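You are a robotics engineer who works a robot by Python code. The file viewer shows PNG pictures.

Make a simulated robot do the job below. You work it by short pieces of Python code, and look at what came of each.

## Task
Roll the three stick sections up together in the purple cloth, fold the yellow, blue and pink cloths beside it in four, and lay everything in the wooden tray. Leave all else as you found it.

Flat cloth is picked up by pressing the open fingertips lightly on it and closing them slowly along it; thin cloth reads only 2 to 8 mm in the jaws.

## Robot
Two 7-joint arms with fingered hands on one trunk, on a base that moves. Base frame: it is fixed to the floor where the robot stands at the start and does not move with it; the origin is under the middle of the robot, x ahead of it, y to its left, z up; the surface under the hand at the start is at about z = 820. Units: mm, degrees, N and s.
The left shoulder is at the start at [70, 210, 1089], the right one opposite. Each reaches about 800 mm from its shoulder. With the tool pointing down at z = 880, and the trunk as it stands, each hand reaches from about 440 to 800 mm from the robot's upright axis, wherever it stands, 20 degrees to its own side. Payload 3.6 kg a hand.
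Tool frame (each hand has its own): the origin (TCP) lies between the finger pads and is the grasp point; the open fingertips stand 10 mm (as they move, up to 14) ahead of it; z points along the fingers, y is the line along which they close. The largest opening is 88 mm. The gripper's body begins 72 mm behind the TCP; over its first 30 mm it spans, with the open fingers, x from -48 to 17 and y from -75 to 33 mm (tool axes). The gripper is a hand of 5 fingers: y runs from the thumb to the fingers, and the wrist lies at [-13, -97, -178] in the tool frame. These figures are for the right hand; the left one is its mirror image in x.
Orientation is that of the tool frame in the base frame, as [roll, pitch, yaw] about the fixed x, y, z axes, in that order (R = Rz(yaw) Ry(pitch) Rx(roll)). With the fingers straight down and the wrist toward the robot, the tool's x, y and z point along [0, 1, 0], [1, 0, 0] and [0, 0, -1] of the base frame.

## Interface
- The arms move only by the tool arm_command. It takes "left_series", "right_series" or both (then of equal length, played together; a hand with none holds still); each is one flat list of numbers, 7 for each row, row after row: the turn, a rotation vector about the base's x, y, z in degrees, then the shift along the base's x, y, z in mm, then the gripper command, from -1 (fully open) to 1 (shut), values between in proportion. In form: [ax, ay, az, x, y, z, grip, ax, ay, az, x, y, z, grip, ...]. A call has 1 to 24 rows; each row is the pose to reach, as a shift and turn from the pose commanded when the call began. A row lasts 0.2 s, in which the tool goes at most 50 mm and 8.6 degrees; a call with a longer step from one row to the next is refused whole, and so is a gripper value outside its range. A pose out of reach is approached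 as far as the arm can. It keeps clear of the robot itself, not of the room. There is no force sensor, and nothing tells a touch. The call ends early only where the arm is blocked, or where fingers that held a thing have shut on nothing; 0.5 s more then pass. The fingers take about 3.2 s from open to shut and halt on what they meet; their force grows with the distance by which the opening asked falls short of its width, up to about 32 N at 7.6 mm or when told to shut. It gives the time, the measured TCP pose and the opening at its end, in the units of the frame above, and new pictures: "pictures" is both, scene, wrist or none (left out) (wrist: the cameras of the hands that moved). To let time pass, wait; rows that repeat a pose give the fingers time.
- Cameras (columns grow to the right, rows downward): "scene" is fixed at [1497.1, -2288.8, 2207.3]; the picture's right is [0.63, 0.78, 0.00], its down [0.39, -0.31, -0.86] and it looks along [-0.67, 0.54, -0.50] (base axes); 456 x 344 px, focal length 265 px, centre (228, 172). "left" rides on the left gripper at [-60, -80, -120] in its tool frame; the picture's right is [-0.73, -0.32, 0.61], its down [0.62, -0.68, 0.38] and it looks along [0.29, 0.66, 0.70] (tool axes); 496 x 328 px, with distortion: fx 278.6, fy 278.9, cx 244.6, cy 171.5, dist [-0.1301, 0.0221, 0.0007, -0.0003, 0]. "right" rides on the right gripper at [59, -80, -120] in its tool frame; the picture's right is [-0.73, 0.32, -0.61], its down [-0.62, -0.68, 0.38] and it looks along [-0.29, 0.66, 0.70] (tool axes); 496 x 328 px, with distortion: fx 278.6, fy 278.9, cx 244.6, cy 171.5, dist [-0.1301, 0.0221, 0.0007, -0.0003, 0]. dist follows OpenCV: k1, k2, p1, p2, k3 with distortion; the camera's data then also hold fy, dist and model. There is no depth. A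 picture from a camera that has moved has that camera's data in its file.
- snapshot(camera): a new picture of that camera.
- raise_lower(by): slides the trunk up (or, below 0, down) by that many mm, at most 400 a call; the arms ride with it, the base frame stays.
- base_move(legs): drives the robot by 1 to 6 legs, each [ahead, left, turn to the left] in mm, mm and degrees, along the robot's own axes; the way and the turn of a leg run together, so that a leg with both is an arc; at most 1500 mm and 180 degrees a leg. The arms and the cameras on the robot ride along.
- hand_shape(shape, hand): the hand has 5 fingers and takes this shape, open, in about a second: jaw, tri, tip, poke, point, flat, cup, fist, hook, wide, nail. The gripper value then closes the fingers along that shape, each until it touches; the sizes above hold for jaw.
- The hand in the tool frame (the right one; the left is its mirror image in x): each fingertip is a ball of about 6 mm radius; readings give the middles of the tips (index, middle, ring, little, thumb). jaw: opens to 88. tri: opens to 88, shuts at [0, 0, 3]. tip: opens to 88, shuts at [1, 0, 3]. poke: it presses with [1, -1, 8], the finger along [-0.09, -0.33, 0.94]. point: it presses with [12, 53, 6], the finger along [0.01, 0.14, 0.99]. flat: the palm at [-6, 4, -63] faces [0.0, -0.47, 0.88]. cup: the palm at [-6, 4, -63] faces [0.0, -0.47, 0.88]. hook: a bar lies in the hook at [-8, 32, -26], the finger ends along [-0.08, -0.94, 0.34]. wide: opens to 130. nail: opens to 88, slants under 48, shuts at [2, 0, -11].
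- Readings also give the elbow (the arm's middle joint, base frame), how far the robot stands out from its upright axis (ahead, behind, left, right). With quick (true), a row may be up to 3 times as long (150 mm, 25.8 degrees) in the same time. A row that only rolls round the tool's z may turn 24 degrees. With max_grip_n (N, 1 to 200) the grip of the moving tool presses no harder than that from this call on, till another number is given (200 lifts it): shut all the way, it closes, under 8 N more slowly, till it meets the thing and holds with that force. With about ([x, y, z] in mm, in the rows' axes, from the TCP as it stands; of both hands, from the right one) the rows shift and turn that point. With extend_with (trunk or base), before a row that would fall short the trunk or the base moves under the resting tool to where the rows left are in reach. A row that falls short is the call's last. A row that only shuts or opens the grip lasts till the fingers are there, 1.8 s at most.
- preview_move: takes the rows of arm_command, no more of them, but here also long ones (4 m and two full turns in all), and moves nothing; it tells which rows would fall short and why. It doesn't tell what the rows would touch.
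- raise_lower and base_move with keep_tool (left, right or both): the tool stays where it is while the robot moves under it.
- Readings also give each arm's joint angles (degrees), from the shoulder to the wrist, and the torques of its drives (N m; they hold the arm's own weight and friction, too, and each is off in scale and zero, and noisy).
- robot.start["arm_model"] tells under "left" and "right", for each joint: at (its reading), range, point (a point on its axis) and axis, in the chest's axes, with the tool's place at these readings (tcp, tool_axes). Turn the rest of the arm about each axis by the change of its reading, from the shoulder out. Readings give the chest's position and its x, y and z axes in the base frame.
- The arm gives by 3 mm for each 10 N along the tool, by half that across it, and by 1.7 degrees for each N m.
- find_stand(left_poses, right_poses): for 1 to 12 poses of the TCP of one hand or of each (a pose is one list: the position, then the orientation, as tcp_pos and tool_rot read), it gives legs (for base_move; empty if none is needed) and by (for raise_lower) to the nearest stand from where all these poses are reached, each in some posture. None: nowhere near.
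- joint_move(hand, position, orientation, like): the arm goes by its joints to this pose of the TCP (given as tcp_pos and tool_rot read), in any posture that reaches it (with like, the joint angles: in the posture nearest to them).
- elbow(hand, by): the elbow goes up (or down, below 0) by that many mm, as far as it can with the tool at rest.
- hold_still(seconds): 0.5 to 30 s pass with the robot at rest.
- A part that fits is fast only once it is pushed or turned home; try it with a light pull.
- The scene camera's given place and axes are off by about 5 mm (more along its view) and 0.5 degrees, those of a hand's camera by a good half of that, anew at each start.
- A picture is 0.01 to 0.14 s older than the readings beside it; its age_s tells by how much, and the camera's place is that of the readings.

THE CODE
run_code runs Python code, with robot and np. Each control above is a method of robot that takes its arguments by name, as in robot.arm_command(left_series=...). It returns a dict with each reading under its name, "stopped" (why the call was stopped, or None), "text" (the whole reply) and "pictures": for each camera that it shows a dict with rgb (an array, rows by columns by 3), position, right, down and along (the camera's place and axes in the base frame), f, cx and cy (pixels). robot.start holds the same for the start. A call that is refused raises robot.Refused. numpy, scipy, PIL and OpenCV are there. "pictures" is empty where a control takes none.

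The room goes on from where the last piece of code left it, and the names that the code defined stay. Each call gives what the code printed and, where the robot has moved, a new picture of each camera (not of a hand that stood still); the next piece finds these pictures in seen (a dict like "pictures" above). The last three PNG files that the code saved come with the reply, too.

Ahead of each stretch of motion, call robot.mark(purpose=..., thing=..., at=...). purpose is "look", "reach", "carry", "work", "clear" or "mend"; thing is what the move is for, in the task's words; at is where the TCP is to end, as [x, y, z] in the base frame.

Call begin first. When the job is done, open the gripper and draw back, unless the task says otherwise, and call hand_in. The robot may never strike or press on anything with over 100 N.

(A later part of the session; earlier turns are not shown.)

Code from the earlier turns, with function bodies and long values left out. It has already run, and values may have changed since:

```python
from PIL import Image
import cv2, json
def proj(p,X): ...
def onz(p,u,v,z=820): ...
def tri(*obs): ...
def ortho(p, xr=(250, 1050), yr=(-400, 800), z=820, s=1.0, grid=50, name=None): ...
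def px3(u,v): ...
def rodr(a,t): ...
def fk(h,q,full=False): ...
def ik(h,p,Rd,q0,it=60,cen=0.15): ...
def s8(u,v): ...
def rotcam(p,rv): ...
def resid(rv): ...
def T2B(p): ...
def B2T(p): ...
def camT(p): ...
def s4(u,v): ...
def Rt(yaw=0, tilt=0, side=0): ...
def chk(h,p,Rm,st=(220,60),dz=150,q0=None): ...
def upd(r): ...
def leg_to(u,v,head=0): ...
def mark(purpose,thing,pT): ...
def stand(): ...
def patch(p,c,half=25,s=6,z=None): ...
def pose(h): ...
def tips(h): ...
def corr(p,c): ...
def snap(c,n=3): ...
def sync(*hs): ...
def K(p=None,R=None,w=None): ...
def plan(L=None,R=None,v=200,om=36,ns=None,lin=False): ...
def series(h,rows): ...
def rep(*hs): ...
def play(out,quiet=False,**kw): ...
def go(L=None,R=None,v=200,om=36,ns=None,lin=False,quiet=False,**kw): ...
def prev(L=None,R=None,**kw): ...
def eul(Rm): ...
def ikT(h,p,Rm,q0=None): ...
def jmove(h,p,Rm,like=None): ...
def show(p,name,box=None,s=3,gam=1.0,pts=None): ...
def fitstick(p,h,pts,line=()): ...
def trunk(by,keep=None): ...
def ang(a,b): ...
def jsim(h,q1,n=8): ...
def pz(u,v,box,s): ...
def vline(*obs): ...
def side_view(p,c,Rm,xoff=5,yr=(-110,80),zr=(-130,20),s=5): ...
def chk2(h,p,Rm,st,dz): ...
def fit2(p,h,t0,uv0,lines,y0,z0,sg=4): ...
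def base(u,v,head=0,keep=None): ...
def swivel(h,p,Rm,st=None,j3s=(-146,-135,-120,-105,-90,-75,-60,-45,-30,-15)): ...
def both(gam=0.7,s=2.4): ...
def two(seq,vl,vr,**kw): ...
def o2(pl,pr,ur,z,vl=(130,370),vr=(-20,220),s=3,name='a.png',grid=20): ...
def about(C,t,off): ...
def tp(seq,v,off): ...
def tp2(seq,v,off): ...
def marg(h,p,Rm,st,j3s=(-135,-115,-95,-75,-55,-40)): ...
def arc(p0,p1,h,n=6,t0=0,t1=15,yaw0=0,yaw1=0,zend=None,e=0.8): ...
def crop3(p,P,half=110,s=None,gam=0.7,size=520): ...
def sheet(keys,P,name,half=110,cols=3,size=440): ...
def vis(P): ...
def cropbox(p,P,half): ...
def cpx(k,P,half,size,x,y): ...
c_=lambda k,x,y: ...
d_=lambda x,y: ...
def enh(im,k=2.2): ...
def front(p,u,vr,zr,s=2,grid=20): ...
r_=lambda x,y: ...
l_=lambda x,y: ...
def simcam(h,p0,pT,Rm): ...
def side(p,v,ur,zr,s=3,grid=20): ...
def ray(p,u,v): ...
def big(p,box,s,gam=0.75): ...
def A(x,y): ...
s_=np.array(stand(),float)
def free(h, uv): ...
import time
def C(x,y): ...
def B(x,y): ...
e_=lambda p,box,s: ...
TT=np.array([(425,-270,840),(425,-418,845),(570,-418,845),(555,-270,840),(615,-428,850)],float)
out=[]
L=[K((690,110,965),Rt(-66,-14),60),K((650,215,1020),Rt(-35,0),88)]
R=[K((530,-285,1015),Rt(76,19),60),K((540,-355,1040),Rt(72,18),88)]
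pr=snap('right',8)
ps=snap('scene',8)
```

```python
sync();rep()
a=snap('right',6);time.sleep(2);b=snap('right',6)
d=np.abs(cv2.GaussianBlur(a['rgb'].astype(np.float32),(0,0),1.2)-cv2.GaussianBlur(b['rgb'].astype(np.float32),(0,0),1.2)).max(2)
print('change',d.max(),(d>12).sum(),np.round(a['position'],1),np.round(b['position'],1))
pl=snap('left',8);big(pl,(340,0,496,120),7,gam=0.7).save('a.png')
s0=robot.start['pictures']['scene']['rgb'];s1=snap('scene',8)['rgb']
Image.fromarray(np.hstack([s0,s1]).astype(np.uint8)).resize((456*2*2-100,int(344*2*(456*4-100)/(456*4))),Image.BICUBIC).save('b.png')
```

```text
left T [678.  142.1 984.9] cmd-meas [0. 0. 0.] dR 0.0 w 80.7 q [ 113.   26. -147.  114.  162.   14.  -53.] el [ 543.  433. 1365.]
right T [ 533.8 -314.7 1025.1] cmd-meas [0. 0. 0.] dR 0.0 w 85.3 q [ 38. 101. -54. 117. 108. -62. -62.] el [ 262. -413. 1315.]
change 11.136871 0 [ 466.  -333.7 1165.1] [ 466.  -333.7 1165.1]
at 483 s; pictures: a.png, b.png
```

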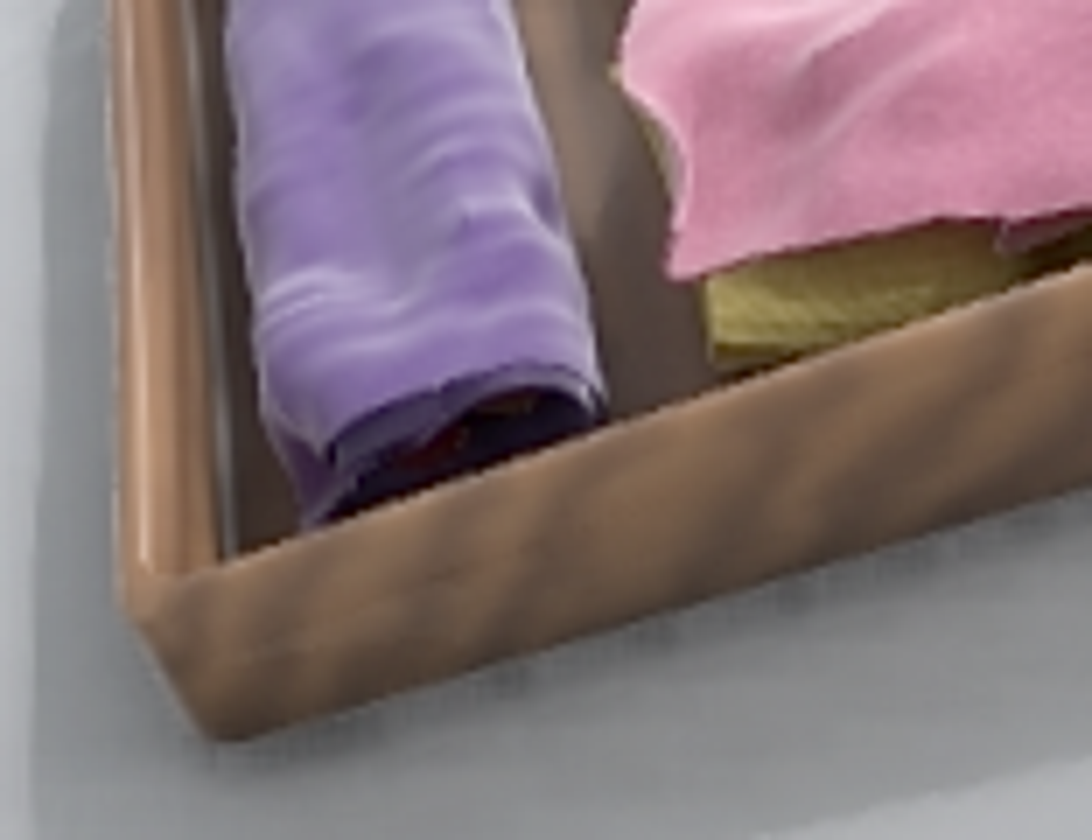

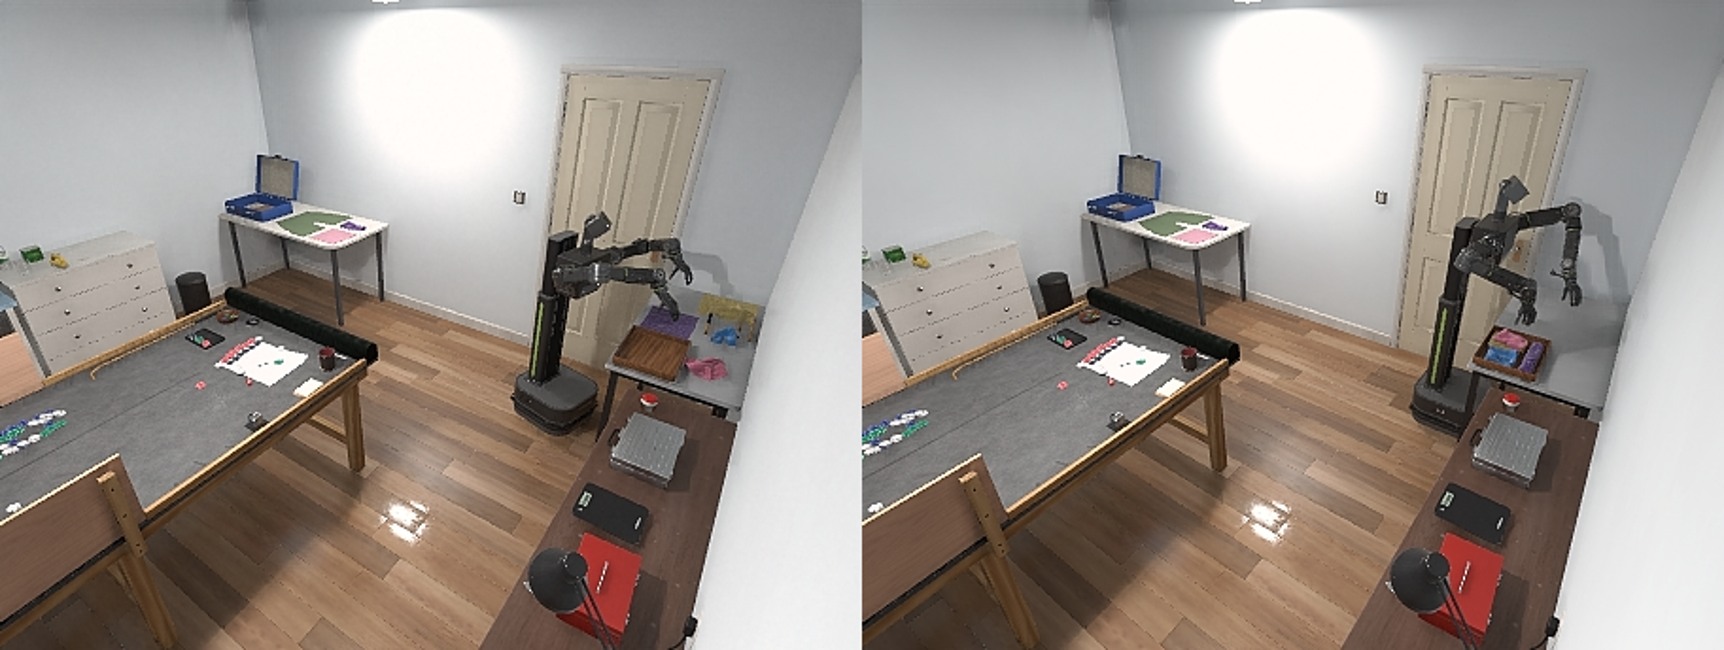

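Request:
hand_in()

```text
Handed in.
```

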